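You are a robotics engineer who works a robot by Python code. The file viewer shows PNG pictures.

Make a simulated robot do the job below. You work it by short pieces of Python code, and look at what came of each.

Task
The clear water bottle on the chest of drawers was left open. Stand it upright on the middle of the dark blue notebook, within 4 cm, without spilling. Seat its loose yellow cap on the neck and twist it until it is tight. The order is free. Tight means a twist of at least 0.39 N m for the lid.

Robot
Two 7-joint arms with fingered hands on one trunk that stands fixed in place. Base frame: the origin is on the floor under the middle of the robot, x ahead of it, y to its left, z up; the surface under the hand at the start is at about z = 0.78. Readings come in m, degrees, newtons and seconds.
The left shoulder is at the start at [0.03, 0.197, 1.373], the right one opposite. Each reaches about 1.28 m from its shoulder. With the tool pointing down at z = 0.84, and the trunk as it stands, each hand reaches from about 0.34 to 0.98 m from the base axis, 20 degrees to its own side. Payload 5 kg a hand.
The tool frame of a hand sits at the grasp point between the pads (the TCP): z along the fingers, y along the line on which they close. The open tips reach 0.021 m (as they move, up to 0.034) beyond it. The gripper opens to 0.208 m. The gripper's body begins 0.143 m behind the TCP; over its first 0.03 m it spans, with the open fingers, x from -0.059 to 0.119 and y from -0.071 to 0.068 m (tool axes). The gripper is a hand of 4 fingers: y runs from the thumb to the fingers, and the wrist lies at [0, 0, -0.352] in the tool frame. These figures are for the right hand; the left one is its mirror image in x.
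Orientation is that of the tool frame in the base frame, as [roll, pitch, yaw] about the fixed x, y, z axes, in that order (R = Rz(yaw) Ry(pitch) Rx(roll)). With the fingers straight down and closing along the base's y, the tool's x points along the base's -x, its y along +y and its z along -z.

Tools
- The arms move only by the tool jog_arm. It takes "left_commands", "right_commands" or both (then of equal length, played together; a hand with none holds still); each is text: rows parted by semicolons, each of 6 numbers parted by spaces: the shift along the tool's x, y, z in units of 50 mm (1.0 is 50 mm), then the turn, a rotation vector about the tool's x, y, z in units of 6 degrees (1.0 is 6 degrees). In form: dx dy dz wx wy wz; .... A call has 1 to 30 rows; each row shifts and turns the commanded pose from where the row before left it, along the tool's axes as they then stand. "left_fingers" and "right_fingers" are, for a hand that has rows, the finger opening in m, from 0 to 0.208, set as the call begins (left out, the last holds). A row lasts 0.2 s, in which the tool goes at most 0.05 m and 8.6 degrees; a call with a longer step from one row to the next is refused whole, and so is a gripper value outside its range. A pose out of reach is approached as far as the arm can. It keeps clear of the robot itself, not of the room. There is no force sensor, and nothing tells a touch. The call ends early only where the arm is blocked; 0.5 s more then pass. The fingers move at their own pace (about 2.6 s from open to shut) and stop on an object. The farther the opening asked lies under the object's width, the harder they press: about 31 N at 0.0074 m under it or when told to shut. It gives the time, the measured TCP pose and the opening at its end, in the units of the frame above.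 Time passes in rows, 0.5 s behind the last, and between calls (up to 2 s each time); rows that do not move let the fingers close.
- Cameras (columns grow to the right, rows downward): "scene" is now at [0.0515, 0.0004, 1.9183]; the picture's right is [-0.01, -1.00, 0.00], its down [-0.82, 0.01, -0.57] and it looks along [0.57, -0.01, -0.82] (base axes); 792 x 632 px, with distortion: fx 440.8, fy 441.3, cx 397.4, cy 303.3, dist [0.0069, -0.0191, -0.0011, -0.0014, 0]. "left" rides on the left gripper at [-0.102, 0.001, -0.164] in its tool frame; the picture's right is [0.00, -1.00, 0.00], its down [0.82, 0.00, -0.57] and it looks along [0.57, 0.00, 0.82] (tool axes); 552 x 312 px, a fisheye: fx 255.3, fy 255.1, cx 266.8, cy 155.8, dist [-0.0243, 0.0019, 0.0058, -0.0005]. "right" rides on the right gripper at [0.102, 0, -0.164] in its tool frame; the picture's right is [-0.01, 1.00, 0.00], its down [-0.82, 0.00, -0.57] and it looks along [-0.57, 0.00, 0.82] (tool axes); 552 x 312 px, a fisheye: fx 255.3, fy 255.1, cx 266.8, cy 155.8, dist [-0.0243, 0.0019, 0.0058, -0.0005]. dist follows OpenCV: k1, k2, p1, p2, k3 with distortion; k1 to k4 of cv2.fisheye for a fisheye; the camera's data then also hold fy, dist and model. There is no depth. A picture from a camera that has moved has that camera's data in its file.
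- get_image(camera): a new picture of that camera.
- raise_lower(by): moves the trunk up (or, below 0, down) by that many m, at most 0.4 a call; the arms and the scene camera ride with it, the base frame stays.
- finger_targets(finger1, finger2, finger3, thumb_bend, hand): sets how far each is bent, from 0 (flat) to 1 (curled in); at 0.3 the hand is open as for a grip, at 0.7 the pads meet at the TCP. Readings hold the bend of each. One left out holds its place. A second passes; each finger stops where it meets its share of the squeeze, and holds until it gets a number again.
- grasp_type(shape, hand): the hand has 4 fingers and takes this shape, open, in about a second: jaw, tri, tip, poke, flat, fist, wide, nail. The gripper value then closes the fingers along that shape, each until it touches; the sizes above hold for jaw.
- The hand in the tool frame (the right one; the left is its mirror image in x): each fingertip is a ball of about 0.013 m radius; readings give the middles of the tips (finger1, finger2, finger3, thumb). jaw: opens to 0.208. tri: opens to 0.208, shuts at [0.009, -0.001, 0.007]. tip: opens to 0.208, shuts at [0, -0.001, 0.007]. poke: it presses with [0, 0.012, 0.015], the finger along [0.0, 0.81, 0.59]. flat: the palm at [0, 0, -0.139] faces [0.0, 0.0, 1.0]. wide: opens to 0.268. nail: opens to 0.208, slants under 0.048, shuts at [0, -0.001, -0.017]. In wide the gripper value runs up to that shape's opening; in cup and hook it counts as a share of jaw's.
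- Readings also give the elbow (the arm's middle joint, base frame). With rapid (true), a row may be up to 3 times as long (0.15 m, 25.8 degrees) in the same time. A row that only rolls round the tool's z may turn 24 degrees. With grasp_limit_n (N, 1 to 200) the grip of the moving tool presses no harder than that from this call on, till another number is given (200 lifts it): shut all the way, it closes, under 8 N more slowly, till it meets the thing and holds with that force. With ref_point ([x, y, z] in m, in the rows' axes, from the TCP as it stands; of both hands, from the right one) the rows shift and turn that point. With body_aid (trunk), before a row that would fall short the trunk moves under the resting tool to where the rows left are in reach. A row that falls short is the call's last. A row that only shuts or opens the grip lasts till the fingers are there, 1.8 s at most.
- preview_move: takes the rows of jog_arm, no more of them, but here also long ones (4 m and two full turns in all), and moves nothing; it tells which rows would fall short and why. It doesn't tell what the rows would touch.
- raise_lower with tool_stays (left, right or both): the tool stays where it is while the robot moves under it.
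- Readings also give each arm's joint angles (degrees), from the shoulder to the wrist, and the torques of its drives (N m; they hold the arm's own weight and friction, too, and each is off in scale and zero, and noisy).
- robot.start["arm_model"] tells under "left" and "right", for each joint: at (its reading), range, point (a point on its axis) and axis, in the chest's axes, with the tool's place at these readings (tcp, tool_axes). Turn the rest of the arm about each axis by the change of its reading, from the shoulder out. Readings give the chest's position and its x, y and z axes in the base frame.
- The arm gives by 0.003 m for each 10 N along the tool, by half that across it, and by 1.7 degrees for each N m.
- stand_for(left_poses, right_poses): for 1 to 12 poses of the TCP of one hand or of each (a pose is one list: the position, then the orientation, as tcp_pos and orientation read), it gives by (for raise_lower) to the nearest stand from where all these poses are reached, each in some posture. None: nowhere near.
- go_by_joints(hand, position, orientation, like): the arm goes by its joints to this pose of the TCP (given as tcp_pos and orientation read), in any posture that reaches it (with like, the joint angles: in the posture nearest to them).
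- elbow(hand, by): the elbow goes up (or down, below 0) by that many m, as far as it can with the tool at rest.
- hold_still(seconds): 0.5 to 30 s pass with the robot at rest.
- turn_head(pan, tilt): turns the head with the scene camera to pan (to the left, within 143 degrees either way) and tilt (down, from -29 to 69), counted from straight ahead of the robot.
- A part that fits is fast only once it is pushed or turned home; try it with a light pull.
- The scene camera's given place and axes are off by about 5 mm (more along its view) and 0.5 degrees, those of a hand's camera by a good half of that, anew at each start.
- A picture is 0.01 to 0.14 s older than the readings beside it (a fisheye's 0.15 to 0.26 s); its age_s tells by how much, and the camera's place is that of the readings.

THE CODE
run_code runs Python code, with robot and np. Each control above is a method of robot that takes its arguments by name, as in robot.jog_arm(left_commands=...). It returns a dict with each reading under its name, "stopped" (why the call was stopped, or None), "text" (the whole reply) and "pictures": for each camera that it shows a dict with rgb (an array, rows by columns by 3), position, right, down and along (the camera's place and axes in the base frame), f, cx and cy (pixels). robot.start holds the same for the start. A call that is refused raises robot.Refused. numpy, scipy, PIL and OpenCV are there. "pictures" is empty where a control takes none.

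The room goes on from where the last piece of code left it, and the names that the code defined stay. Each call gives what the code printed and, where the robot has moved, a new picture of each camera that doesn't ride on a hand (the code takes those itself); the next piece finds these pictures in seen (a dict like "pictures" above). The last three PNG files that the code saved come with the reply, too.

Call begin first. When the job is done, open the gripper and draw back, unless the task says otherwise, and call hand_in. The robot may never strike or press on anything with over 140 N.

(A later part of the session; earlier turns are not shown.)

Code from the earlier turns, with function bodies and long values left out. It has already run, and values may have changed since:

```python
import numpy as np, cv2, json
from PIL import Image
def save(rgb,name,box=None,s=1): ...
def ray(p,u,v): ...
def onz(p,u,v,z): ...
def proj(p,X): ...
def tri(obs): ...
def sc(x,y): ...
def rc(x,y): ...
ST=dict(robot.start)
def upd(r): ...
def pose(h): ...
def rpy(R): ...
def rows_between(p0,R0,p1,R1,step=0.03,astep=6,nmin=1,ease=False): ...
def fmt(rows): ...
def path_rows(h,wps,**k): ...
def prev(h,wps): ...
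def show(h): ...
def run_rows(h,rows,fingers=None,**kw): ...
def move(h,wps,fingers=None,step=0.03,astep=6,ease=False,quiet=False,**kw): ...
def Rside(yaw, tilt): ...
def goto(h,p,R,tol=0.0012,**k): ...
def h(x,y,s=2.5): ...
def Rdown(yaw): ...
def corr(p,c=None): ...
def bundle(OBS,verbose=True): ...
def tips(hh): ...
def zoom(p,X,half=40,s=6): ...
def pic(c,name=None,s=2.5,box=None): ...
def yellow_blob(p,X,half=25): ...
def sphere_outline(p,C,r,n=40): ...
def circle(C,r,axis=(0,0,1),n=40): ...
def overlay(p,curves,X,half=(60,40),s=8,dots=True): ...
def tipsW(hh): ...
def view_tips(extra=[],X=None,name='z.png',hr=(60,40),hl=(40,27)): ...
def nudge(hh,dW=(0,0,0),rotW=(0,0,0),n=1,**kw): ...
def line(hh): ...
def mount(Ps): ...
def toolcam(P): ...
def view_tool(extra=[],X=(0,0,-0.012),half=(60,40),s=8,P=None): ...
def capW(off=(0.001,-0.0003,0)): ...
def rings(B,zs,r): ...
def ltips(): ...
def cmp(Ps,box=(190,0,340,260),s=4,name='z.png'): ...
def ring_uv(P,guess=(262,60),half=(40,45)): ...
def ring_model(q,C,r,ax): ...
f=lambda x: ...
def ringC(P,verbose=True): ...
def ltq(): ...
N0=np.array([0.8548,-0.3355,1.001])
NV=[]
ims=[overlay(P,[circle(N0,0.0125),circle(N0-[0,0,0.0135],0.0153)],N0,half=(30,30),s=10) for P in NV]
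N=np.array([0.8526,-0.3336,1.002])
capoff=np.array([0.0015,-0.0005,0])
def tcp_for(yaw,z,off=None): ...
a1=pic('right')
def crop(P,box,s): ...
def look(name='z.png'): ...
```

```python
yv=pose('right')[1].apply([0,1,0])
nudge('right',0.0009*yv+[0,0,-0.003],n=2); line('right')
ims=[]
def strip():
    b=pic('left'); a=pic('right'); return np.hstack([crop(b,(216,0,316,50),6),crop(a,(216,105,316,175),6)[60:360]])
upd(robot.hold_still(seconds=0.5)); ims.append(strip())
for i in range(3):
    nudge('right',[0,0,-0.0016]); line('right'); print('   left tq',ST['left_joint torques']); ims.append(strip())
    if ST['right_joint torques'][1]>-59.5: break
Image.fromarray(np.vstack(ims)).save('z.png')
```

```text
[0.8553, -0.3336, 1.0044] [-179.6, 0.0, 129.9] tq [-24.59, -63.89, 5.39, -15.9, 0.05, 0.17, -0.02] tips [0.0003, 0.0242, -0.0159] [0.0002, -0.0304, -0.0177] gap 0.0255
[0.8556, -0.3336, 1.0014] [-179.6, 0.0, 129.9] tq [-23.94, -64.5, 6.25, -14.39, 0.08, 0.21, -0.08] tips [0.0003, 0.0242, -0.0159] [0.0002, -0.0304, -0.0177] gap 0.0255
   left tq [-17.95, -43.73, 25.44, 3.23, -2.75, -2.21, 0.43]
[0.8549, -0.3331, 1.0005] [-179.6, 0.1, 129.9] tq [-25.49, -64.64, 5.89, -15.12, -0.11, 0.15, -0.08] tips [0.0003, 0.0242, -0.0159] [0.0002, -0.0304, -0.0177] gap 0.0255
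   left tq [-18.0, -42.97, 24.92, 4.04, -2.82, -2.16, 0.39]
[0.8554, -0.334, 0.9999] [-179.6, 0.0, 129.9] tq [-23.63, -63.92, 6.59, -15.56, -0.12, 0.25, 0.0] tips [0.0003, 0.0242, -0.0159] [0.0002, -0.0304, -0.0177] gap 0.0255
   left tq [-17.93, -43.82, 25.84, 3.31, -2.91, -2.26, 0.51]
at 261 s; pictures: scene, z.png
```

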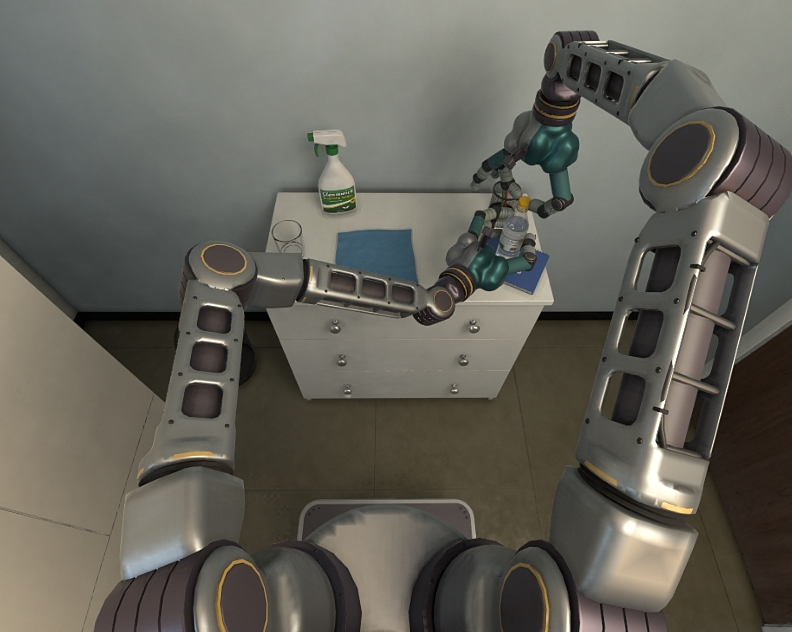

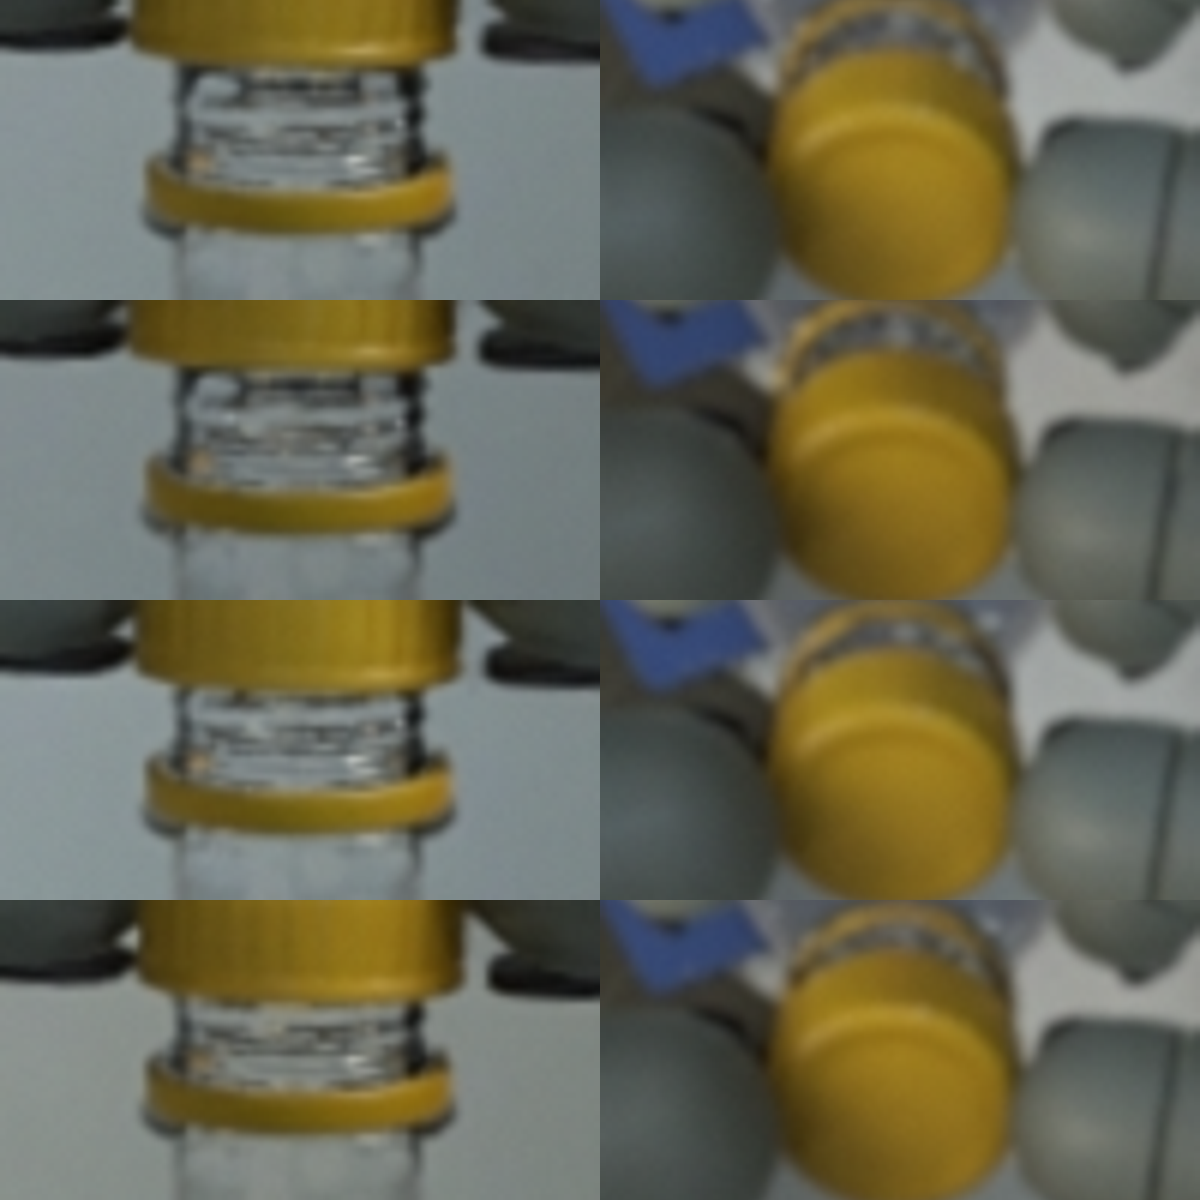

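```python
ims=[]
for i in range(4):
    nudge('right',[0,0,-0.0013]); upd(robot.hold_still(seconds=0.5)); line('right'); ims.append(strip())
    if ST['right_joint torques'][1]>-61.0: break
Image.fromarray(np.vstack(ims)).save('z.png')
```

```text
[0.8544, -0.333, 0.9976] [-179.6, 0.1, 129.9] tq [-22.89, -63.9, 5.2, -14.43, -0.07, -0.05, -0.11] tips [0.0003, 0.0242, -0.0159] [0.0002, -0.0304, -0.0177] gap 0.0255
[0.8546, -0.3331, 0.9971] [-179.6, 0.1, 129.9] tq [-24.21, -61.31, 5.68, -15.62, 0.17, -0.05, -0.05] tips [0.0003, 0.0242, -0.0159] [0.0002, -0.0304, -0.0177] gap 0.0263
[0.8548, -0.3329, 0.9973] [-179.7, 0.1, 129.9] tq [-23.1, -59.78, 6.4, -14.07, -0.05, 0.53, -0.02] tips [0.0003, 0.0242, -0.0159] [-0.0004, -0.0302, -0.0187] gap 0.0263
at 264 s; pictures: scene, z.png
```

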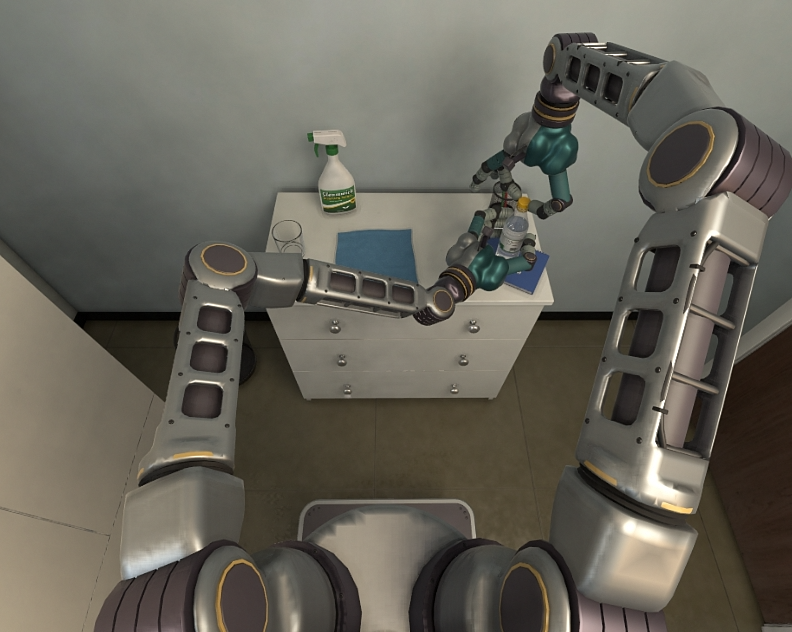

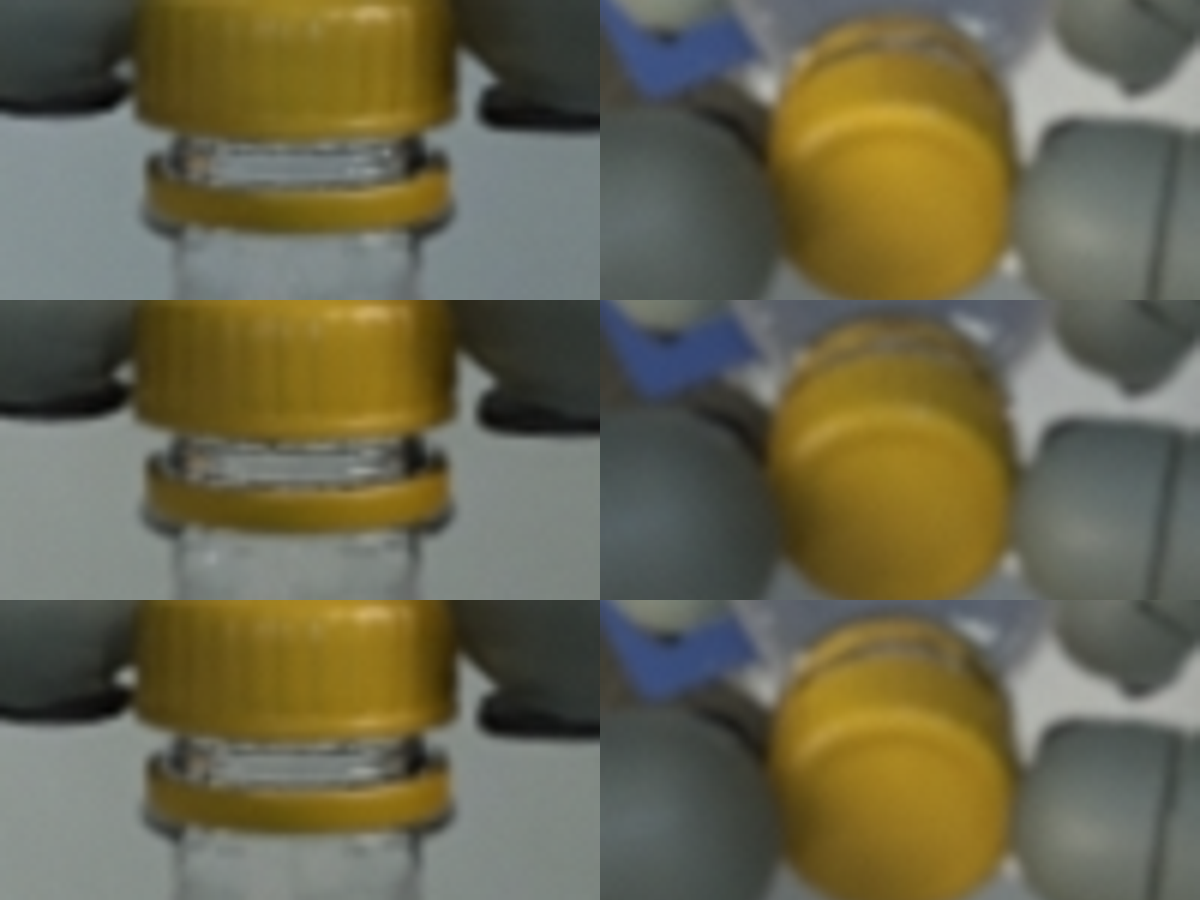

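```python
def twist(deg,pitch=0.003,per=5.0,ref=None):
    n=max(1,int(round(abs(deg)/per))); w=deg/n
    rows=[[0,0,pitch*w/360/0.05,0,0,w/6]]*n
    return run_rows('right',rows,ref_point=[float(x) for x in (capoff if ref is None else ref)])
def tl():
    print('R',ST['right_tcp_pos'],ST['right_orientation'],'j7',ST['right_joint angles'][6],'tq',ST['right_joint torques'],'gap',ST['right_finger_gap'],'\n   L',ST['left_tcp_pos'],ST['left_orientation'],ST['left_joint torques'])
ims=[]
for i in range(3):
    twist(25); tl(); ims.append(strip())
Image.fromarray(np.vstack(ims)).save('z.png')
s_=pic('scene','s.png',5,(420,100,620,300))
```

```text
R [0.8547, -0.3333, 0.9972] [-179.9, 0.2, 105.0] j7 -11.9 tq [-25.06, -60.86, 5.04, -14.48, -0.02, 0.14, -0.06] gap 0.0263 
   L [0.8549, -0.3318, 0.9032] [178.3, 83.1, 136.9] [-17.98, -42.82, 25.21, 4.29, -2.97, -2.21, 0.45]
R [0.8532, -0.3344, 0.9954] [-179.8, 0.2, 79.9] j7 11.6 tq [-23.57, -61.65, 5.16, -15.06, -0.17, 0.7, 0.02] gap 0.0261 
   L [0.8546, -0.3318, 0.9033] [177.9, 83.1, 136.2] [-18.08, -42.42, 25.34, 3.01, -2.65, -2.16, 0.44]
R [0.8526, -0.3322, 0.997] [-180.0, 0.1, 54.9] j7 34.7 tq [-25.89, -62.7, 3.7, -15.17, 0.13, 0.56, -0.26] gap 0.0257 
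   L [0.8544, -0.3323, 0.9029] [178.8, 83.2, 137.3] [-18.58, -41.9, 25.96, 2.78, -2.84, -1.97, 0.31]
at 268 s; pictures: scene, z.png, s.png
```

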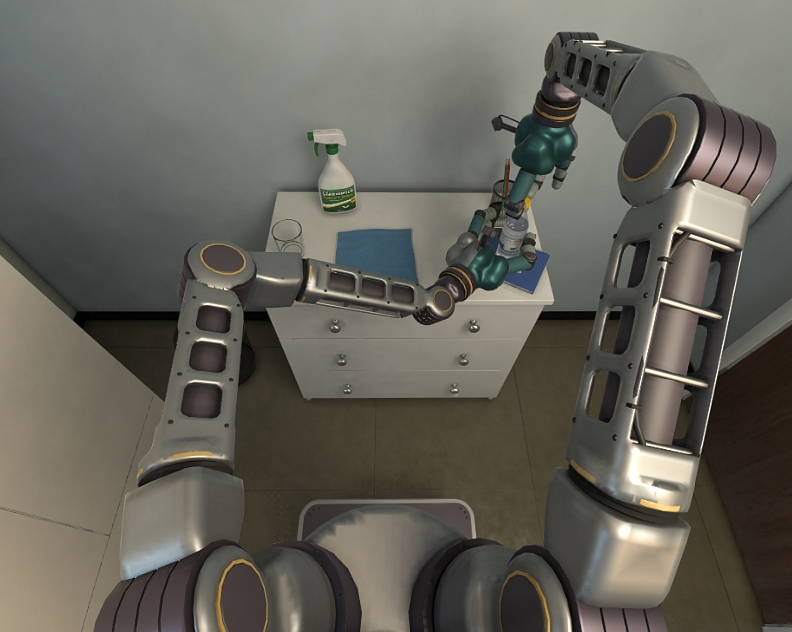

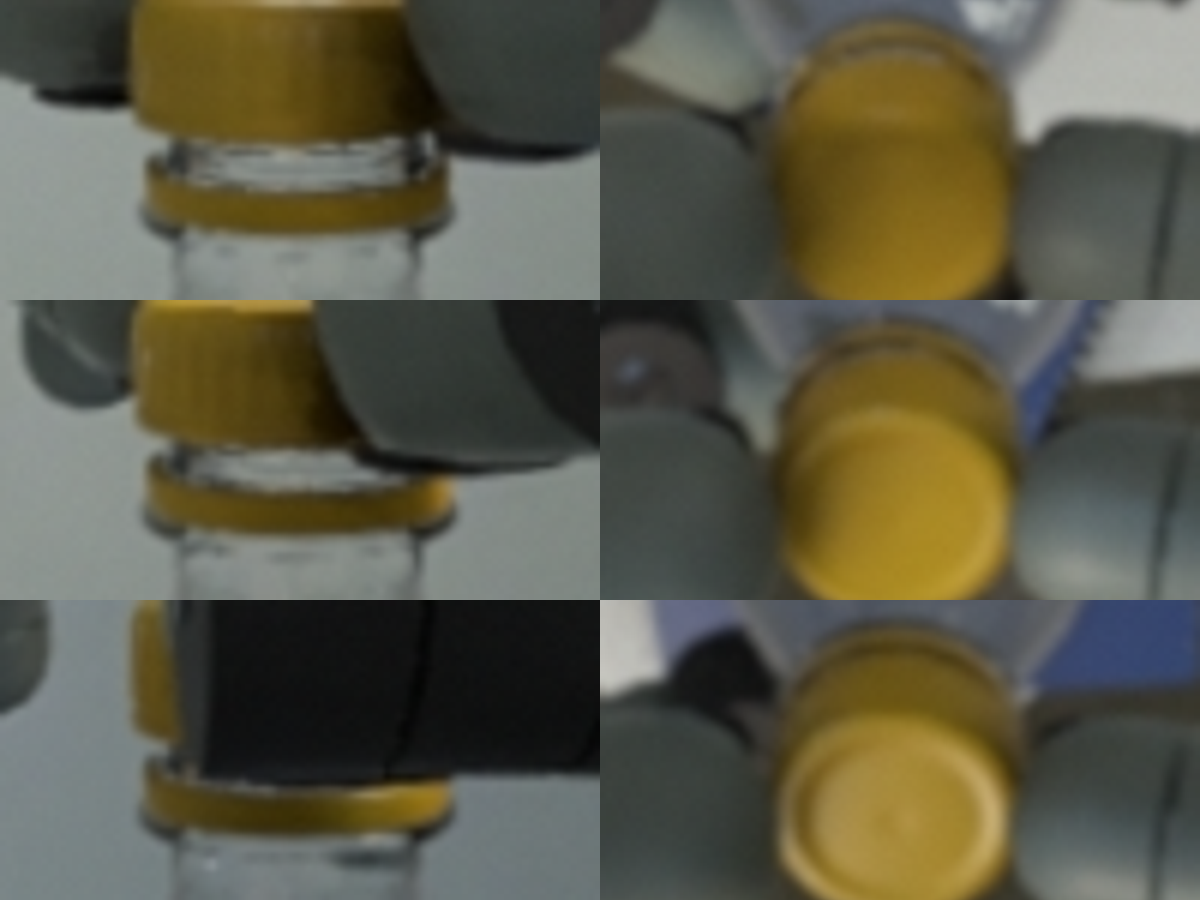

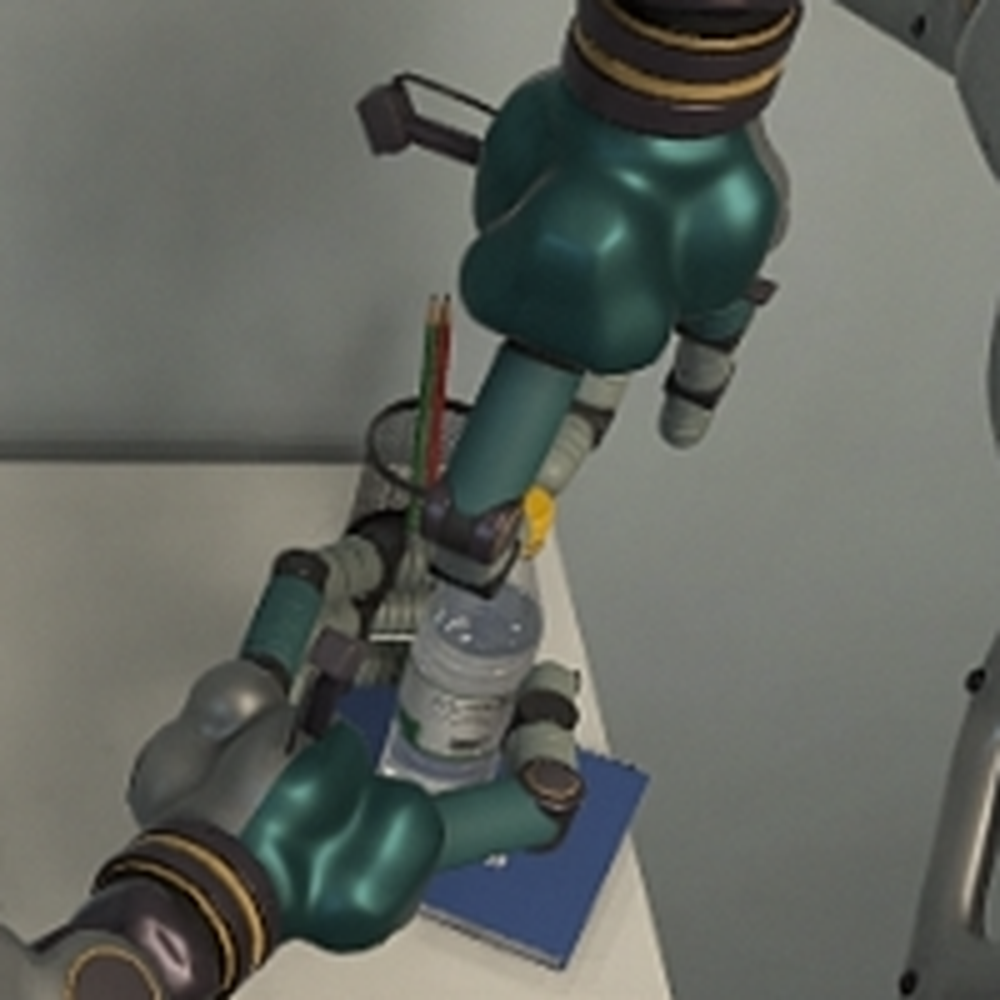

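```python
ims=[]
for i in range(4):
    twist(26,pitch=0.004); tl(); ims.append(strip())
    if abs(ST['right_joint torques'][6])>0.45: break
Image.fromarray(np.vstack(ims)).save('z.png')
s_=pic('scene','s.png',5,(420,100,620,300))
```

```text
R [0.8524, -0.334, 0.9955] [-179.9, 0.1, 28.9] j7 58.3 tq [-23.28, -59.76, 1.85, -15.01, -0.03, 0.58, -0.11] gap 0.0258 
   L [0.8545, -0.3326, 0.9028] [179.3, 83.2, 137.7] [-19.57, -43.06, 25.54, 2.34, -2.75, -2.06, 0.4]
R [0.8533, -0.3326, 0.9957] [179.8, 0.2, 3.1] j7 82.1 tq [-25.52, -59.35, 2.95, -16.57, 0.0, 0.16, 0.01] gap 0.0261 
   L [0.8547, -0.332, 0.9029] [-179.9, 83.1, 138.7] [-20.07, -41.7, 25.48, 4.14, -3.16, -1.85, 0.24]
R [0.8518, -0.3334, 0.9938] [-179.8, -0.1, -23.0] j7 105.6 tq [-24.24, -57.61, -0.11, -14.2, -0.14, 0.68, -0.25] gap 0.026 
   L [0.8549, -0.3325, 0.9027] [179.5, 83.0, 137.9] [-18.85, -42.79, 24.87, 4.53, -2.79, -1.84, 0.33]
R [0.8512, -0.3294, 0.9933] [-179.7, -0.1, -49.2] j7 130.0 tq [-23.44, -59.14, 0.1, -16.61, 0.08, 0.64, 0.02] gap 0.0264 
   L [0.8547, -0.3324, 0.9028] [179.6, 83.2, 138.0] [-19.95, -42.54, 26.89, 3.86, -2.94, -2.01, 0.32]
at 273 s; pictures: scene, z.png, s.png
```

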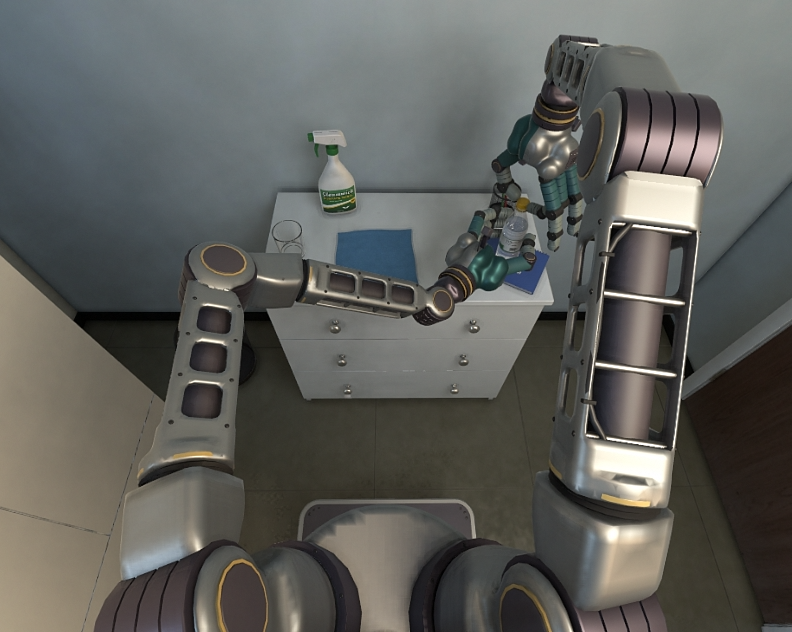

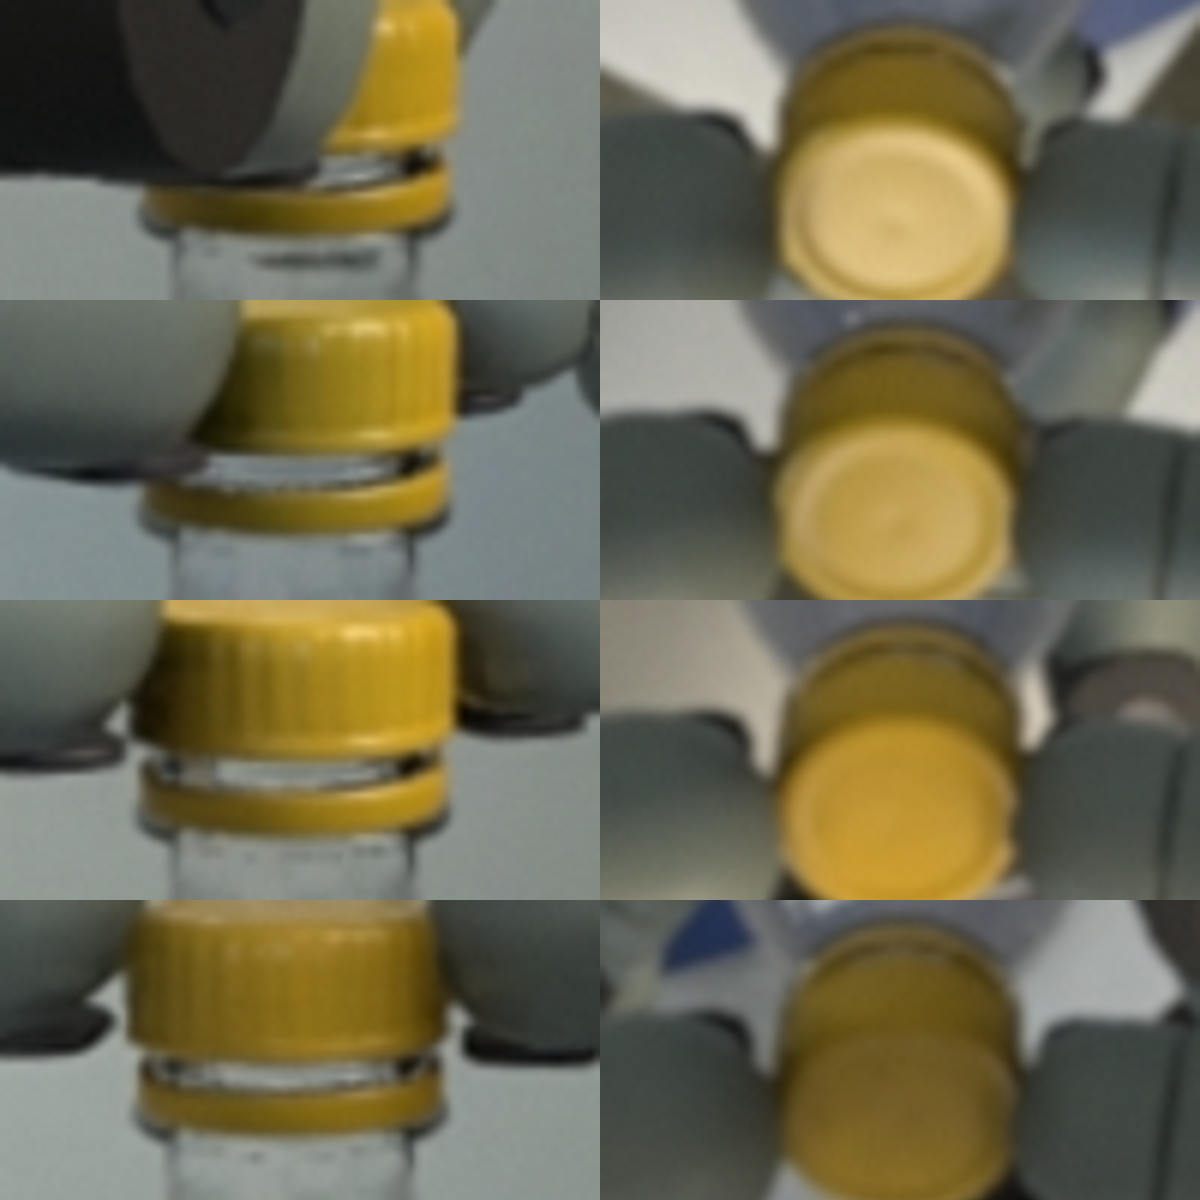

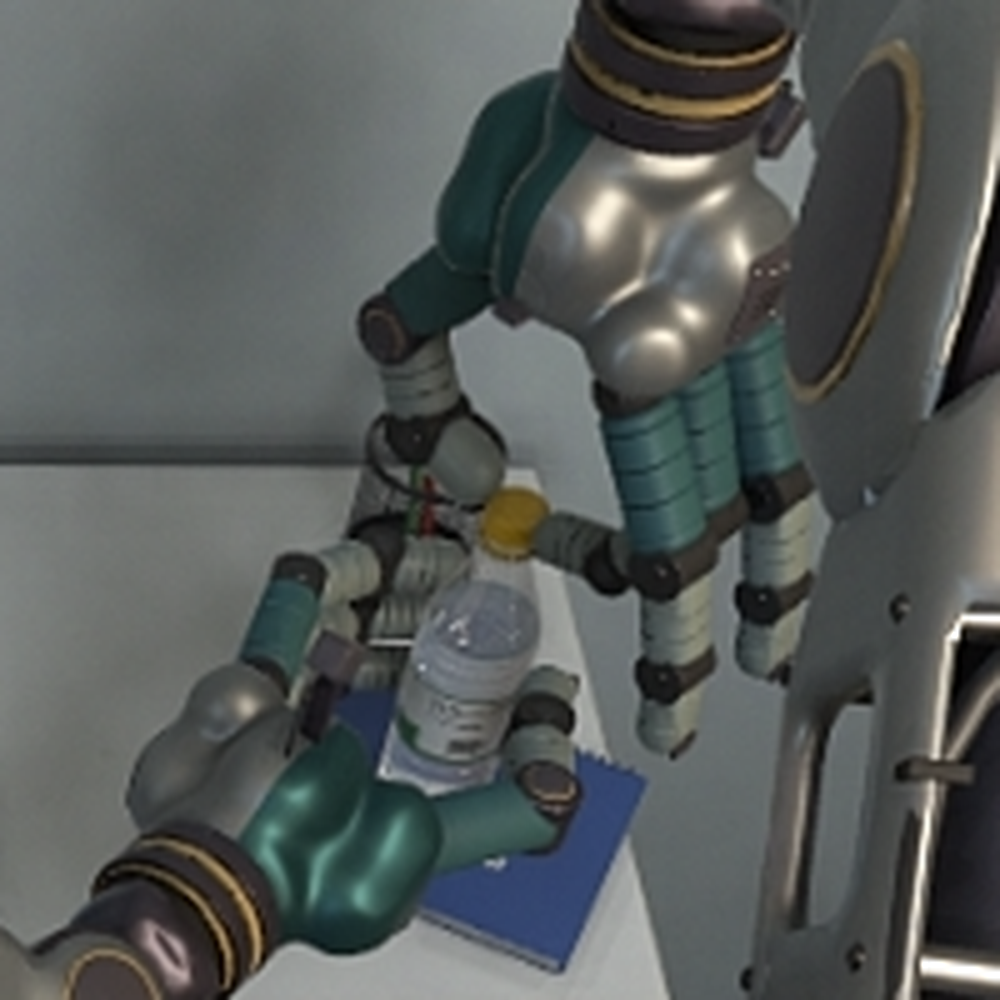

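```python
print('cap centre by the right arm',pose('right')[0]+pose('right')[1].apply(capoff))
upd(robot.jog_arm(right_commands='0 0 -0.02 0 0 0',right_fingers=0.046)); upd(robot.hold_still(seconds=0.6)); tl(); print(tips('right'))
i1=strip()
nudge('right',[0,0,0.09],n=6); 
upd(robot.grasp_type(shape='tip',hand='right'))
upd(robot.jog_arm(right_commands='0 0 0 0 0 0',right_fingers=0.046,grasp_limit_n=10)); upd(robot.hold_still(seconds=0.8)); print(tips('right'))
N=np.array([0.8528,-0.3328,1.002])
CV=[]
for yaw in (-40,60,160):
    goto('right',[N[0],N[1],1.085],Rdown(yaw),astep=8)
    upd(robot.hold_still(seconds=0.6)); P=pic('right'); CV.append(P)
b=pic('left','l.png',2)
ims=[overlay(P,[circle(N+[0,0,0.006],0.0155),circle(N-[0,0,0.0135],0.0158)],N,half=(30,30),s=10) for P in CV]
Image.fromarray(np.hstack(ims)).save('z.png')
```

```text
cap centre by the right arm [ 0.8526 -0.3302  0.9933]
R [0.8516, -0.3299, 0.9934] [-179.9, -0.2, -49.0] j7 129.8 tq [-24.82, -59.43, -1.72, -15.76, -0.34, 0.55, -0.16] gap 0.0475 
   L [0.8555, -0.3339, 0.9031] [178.1, 82.9, 136.4] [-18.6, -43.33, 25.5, 3.6, -2.75, -2.23, 0.34]
([[0.0372, 0.1633, -0.0182], [-0.0003, 0.0361, -0.0157], [-0.0375, 0.1623, -0.0196], [0.0004, -0.0395, -0.0194]], [0.0, 0.66, 0.0, 0.5], 0.0475)
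([[0.0373, 0.164, -0.0201], [-0.0004, 0.0353, 0.0078], [-0.0365, 0.165, -0.0195], [0.0006, -0.0383, 0.0044]], [0.0, 0.61, 0.0, 0.61], 0.0462)
right [0.8522, -0.3329, 1.086] [-179.7, 0.0, -39.9] gap 0.0462 q [-7.8, 47.6, -24.7, 54.2, -1.6, 77.4, 121.3] tq [-22.57, -58.11, -0.92, -17.3, -0.38, 0.83, 0.04] elbow [0.4106, -0.2661, 1.496] chest [0.0062, -0.0006, 1.2048]
right [0.8518, -0.3326, 1.084] [180.0, 0.1, 60.2] gap 0.0462 q [0.1, 46.1, -6.7, 54.3, -15.7, 78.3, 28.1] tq [-23.72, -61.3, 3.73, -16.48, -0.33, 0.15, -0.15] elbow [0.402, -0.3056, 1.4891] chest [0.0061, -0.0009, 1.2048]
right [0.8512, -0.3323, 1.085] [-179.6, 0.0, 159.8] gap 0.0462 q [8.5, 46.5, 11.7, 54.0, -29.2, 81.2, -65.3] tq [-24.45, -62.16, 6.59, -14.39, -0.24, 0.38, -0.21] elbow [0.4041, -0.3437, 1.4755] chest [0.0062, -0.0009, 1.2051]
at 294 s; pictures: scene, l.png, z.png
```

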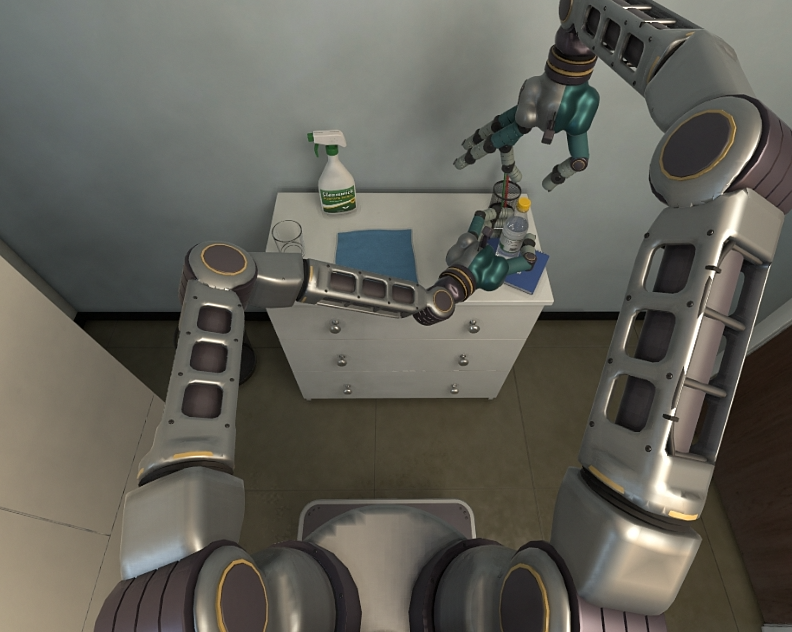

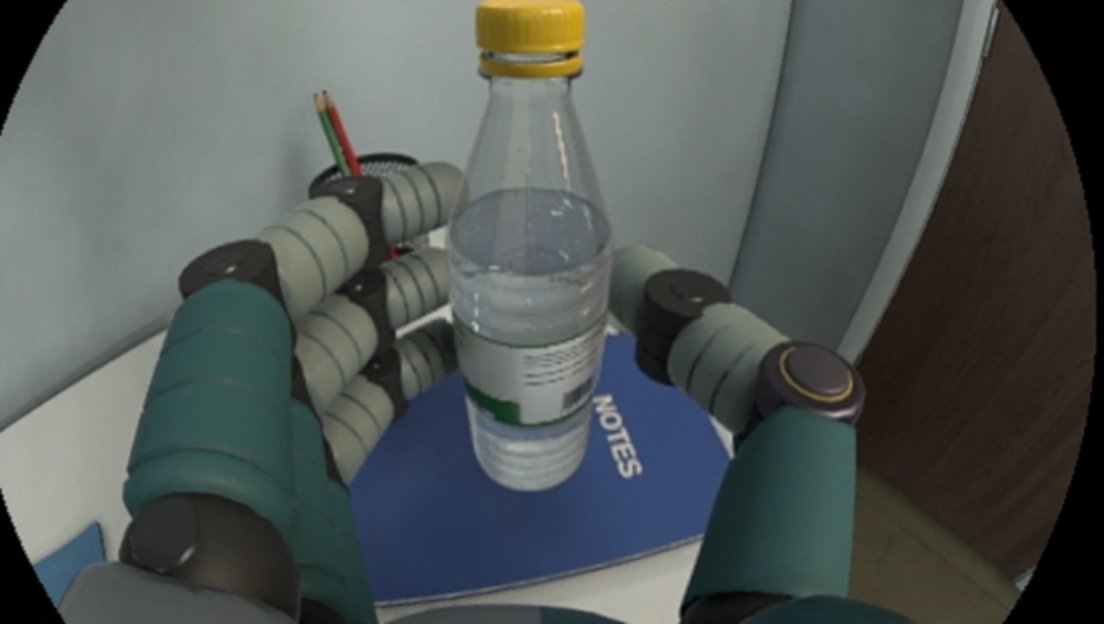

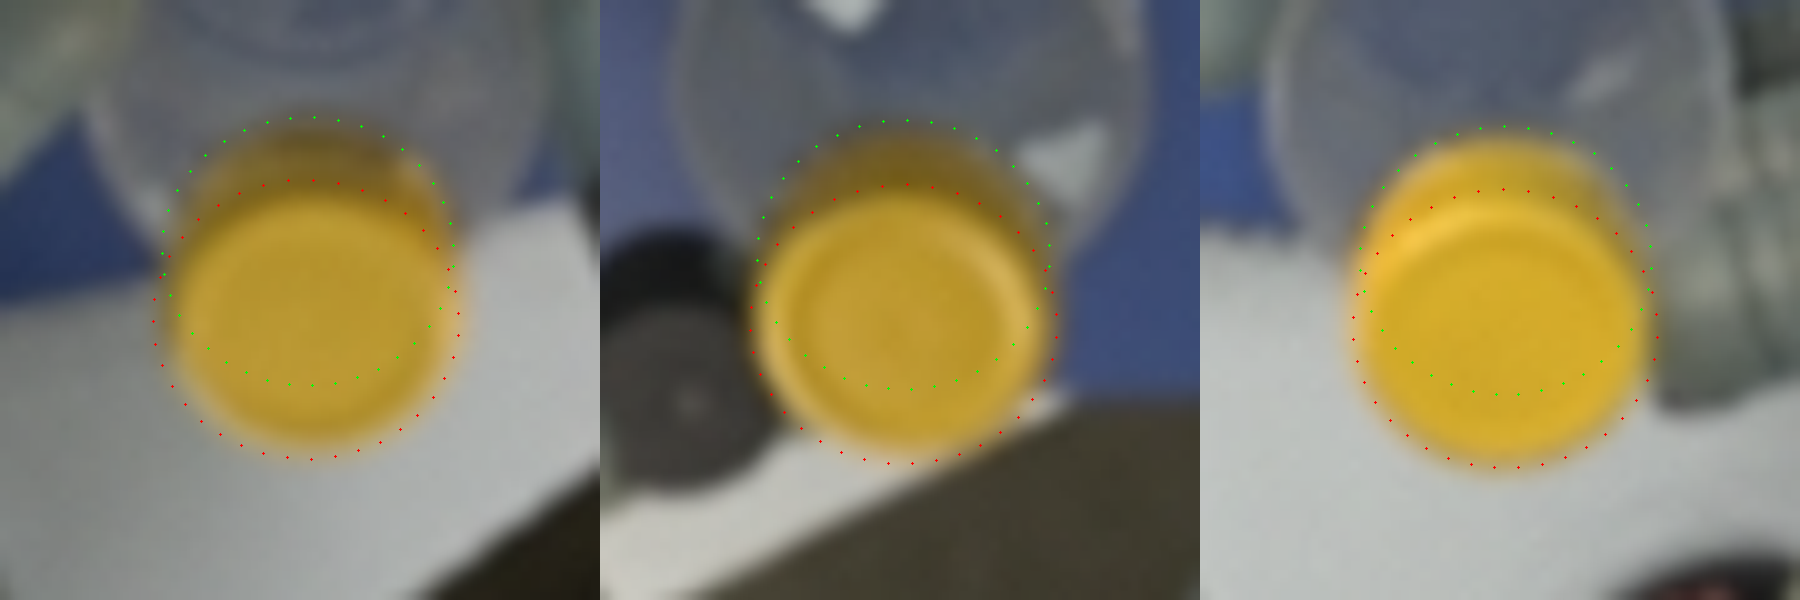

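```python
N=np.array([0.8525,-0.3334,1.002]); capoff=np.array([0.0,-0.001,0])
goto('right',tcp_for(160,1.04),Rdown(160),step=0.015)
goto('right',tcp_for(160,1.0075),Rdown(160),step=0.008)
upd(robot.hold_still(seconds=0.6)); tl()
im,a=view_tool([circle([0,-0.001,-0.0005],.0155),circle([0,-0.001,0.013],.0155),circle([0,-0.001,0.019],.0158)],X=(0,0,0.007),s=8)
b=pic('left')
Image.fromarray(np.hstack([crop(b,(206,0,326,80),8),im])).save('z.png')
```

```text
right [0.8513, -0.3319, 1.0404] [-179.9, 0.3, 160.3] gap 0.0462 q [9.5, 47.2, 11.3, 58.0, -29.4, 76.2, -64.8] tq [-23.17, -62.93, 7.57, -15.95, -0.04, 0.5, 0.09] elbow [0.4052, -0.3505, 1.4654] chest [0.0062, -0.0009, 1.2051]
right [0.8534, -0.3326, 1.0086] [-180.0, 0.0, 160.3] gap 0.0462 q [10.3, 48.8, 11.0, 58.9, -29.5, 73.7, -64.8] tq [-23.64, -62.68, 7.48, -15.29, 0.19, 0.42, -0.01] elbow [0.4132, -0.3525, 1.4538] chest [0.0062, -0.0009, 1.2051]
R [0.8536, -0.3326, 1.0086] [-180.0, 0.0, 160.3] j7 -64.7 tq [-24.49, -64.17, 7.51, -15.56, 0.08, 0.42, 0.03] gap 0.0462 
   L [0.8555, -0.3338, 0.9031] [178.3, 82.9, 136.6] [-18.1, -43.19, 25.43, 3.29, -2.89, -2.29, 0.39]
at 300 s; pictures: scene, z.png
```

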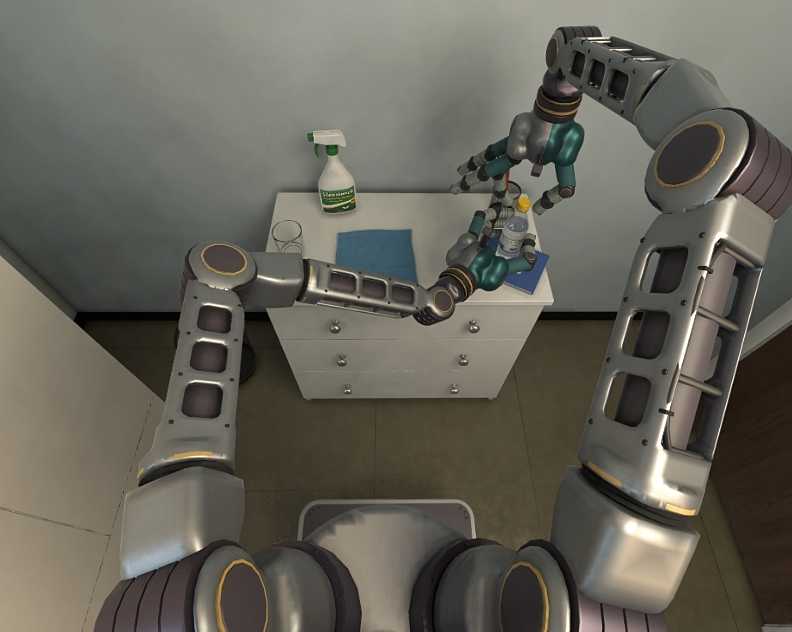

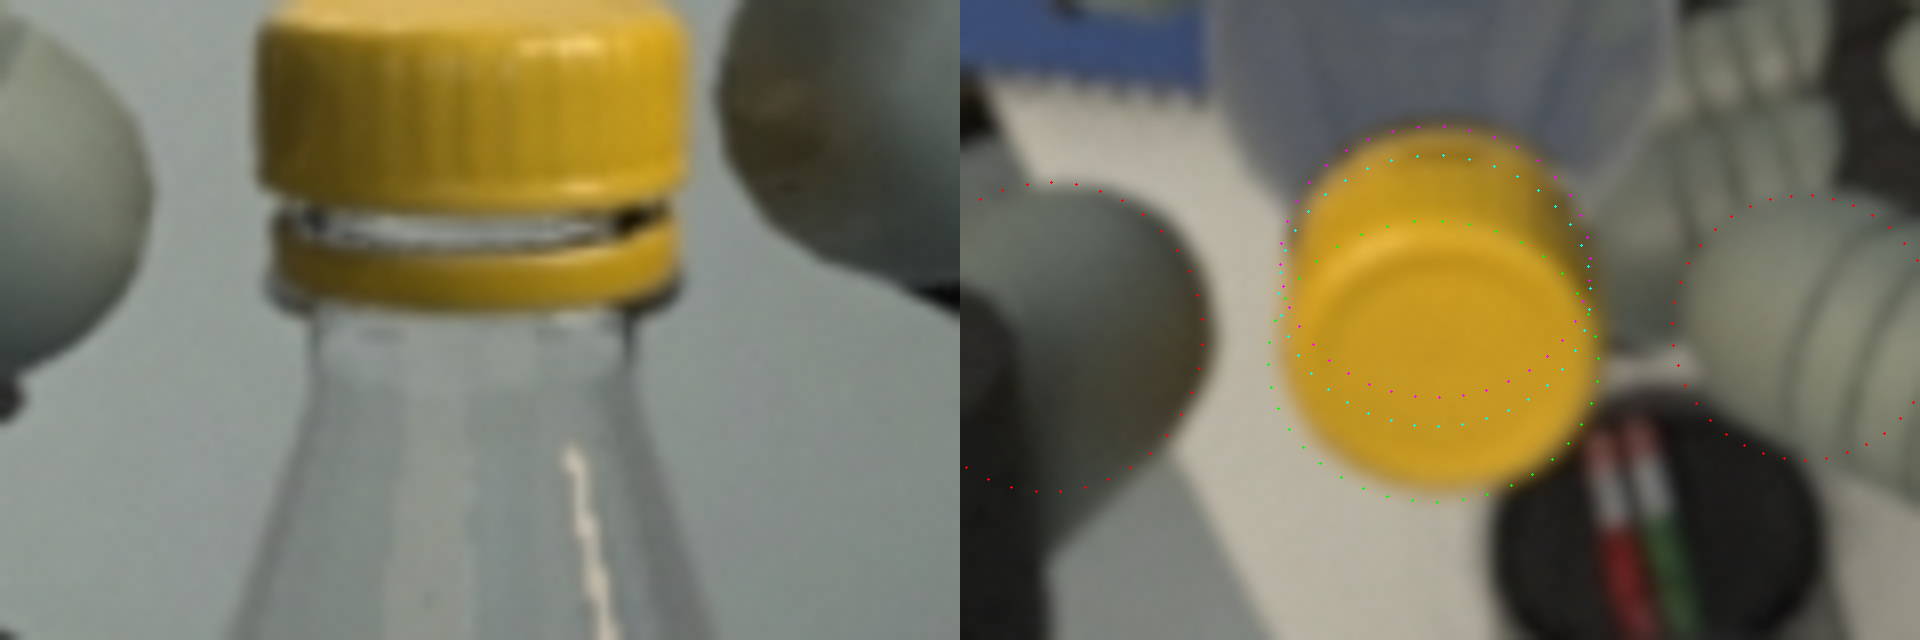

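```python
nudge('right',[0,0,0.002])
upd(robot.jog_arm(right_commands='0 0 0 0 0 0',right_fingers=0.0,grasp_limit_n=6)); upd(robot.hold_still(seconds=0.6)); tl()
upd(robot.jog_arm(right_commands='0 0 0 0 0 0',grasp_limit_n=16)); upd(robot.hold_still(seconds=0.6)); tl(); print(tips('right'))
def avg(n=4):
    t=[];y=[]
    for i in range(n):
        upd(robot.hold_still(seconds=0.5)); t.append(ST['right_joint torques'][6]); y.append(ST['right_orientation'][2])
    return np.mean(t),np.mean(y)
t0,ycmd=avg(5); print('baseline',t0,ycmd)
ims=[strip()]
def wrap(a): return (a+180)%360-180
for i in range(4):
    twist(25,pitch=0.0044); ycmd-=25; tl(); lag=wrap(ST['right_orientation'][2]-ycmd); print('   lag',round(lag,2)); ims.append(strip())
    if abs(ST['right_joint torques'][6]-t0)>0.33 or lag>0.5: break
Image.fromarray(np.vstack(ims)).save('z.png')
```

```text
R [0.8526, -0.3323, 1.0095] [-179.9, 0.0, 160.2] j7 -64.7 tq [-24.4, -63.83, 7.71, -14.61, -0.14, 0.22, -0.19] gap 0.0285 
   L [0.8555, -0.3339, 0.903] [177.9, 82.9, 136.5] [-18.13, -43.59, 25.48, 3.4, -2.81, -2.26, 0.48]
R [0.8534, -0.3319, 1.0093] [180.0, 0.0, 160.2] j7 -64.7 tq [-23.42, -63.68, 6.53, -14.91, -0.05, 0.57, -0.15] gap 0.0287 
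   L [0.8556, -0.3339, 0.903] [178.0, 82.9, 136.7] [-18.38, -43.3, 25.26, 3.44, -2.87, -2.25, 0.45]
([[0.0378, 0.1258, 0.0053], [0.0005, 0.0249, 0.0078], [-0.037, 0.1252, 0.0063], [-0.0002, -0.0288, 0.0043]], [0.25, 0.66, 0.25, 0.64], 0.0287)
baseline -0.038 160.2
R [0.8538, -0.3319, 1.0089] [-180.0, -0.3, 135.3] j7 -41.7 tq [-24.45, -64.59, 5.9, -15.95, -0.3, 0.32, 0.06] gap 0.0284 
   L [0.8557, -0.3339, 0.903] [178.5, 82.9, 137.0] [-18.25, -43.4, 25.93, 3.79, -2.96, -2.21, 0.58]
   lag 0.1
R [0.8536, -0.332, 1.0086] [-179.9, -0.4, 110.4] j7 -18.6 tq [-24.5, -65.29, 6.03, -16.14, -0.07, 0.17, 0.13] gap 0.0284 
   L [0.8555, -0.3338, 0.9031] [178.5, 83.0, 137.0] [-17.4, -43.7, 24.63, 3.93, -2.77, -2.25, 0.48]
   lag 0.2
R [0.8549, -0.3335, 1.007] [-179.9, -0.3, 85.5] j7 4.4 tq [-23.29, -63.08, 5.18, -16.13, -0.02, 0.1, -0.27] gap 0.0285 
   L [0.8554, -0.334, 0.903] [178.1, 82.9, 136.4] [-17.74, -42.65, 25.55, 2.94, -2.89, -2.38, 0.41]
   lag 0.3
R [0.8541, -0.3343, 1.0078] [180.0, -0.3, 60.6] j7 28.0 tq [-25.68, -62.7, 3.6, -16.9, 0.16, -0.12, -0.13] gap 0.0284 
   L [0.8552, -0.3334, 0.9032] [179.9, 83.0, 137.9] [-19.54, -42.83, 26.7, 4.43, -3.13, -2.3, 0.41]
   lag 0.4
at 312 s; pictures: scene, z.png
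```

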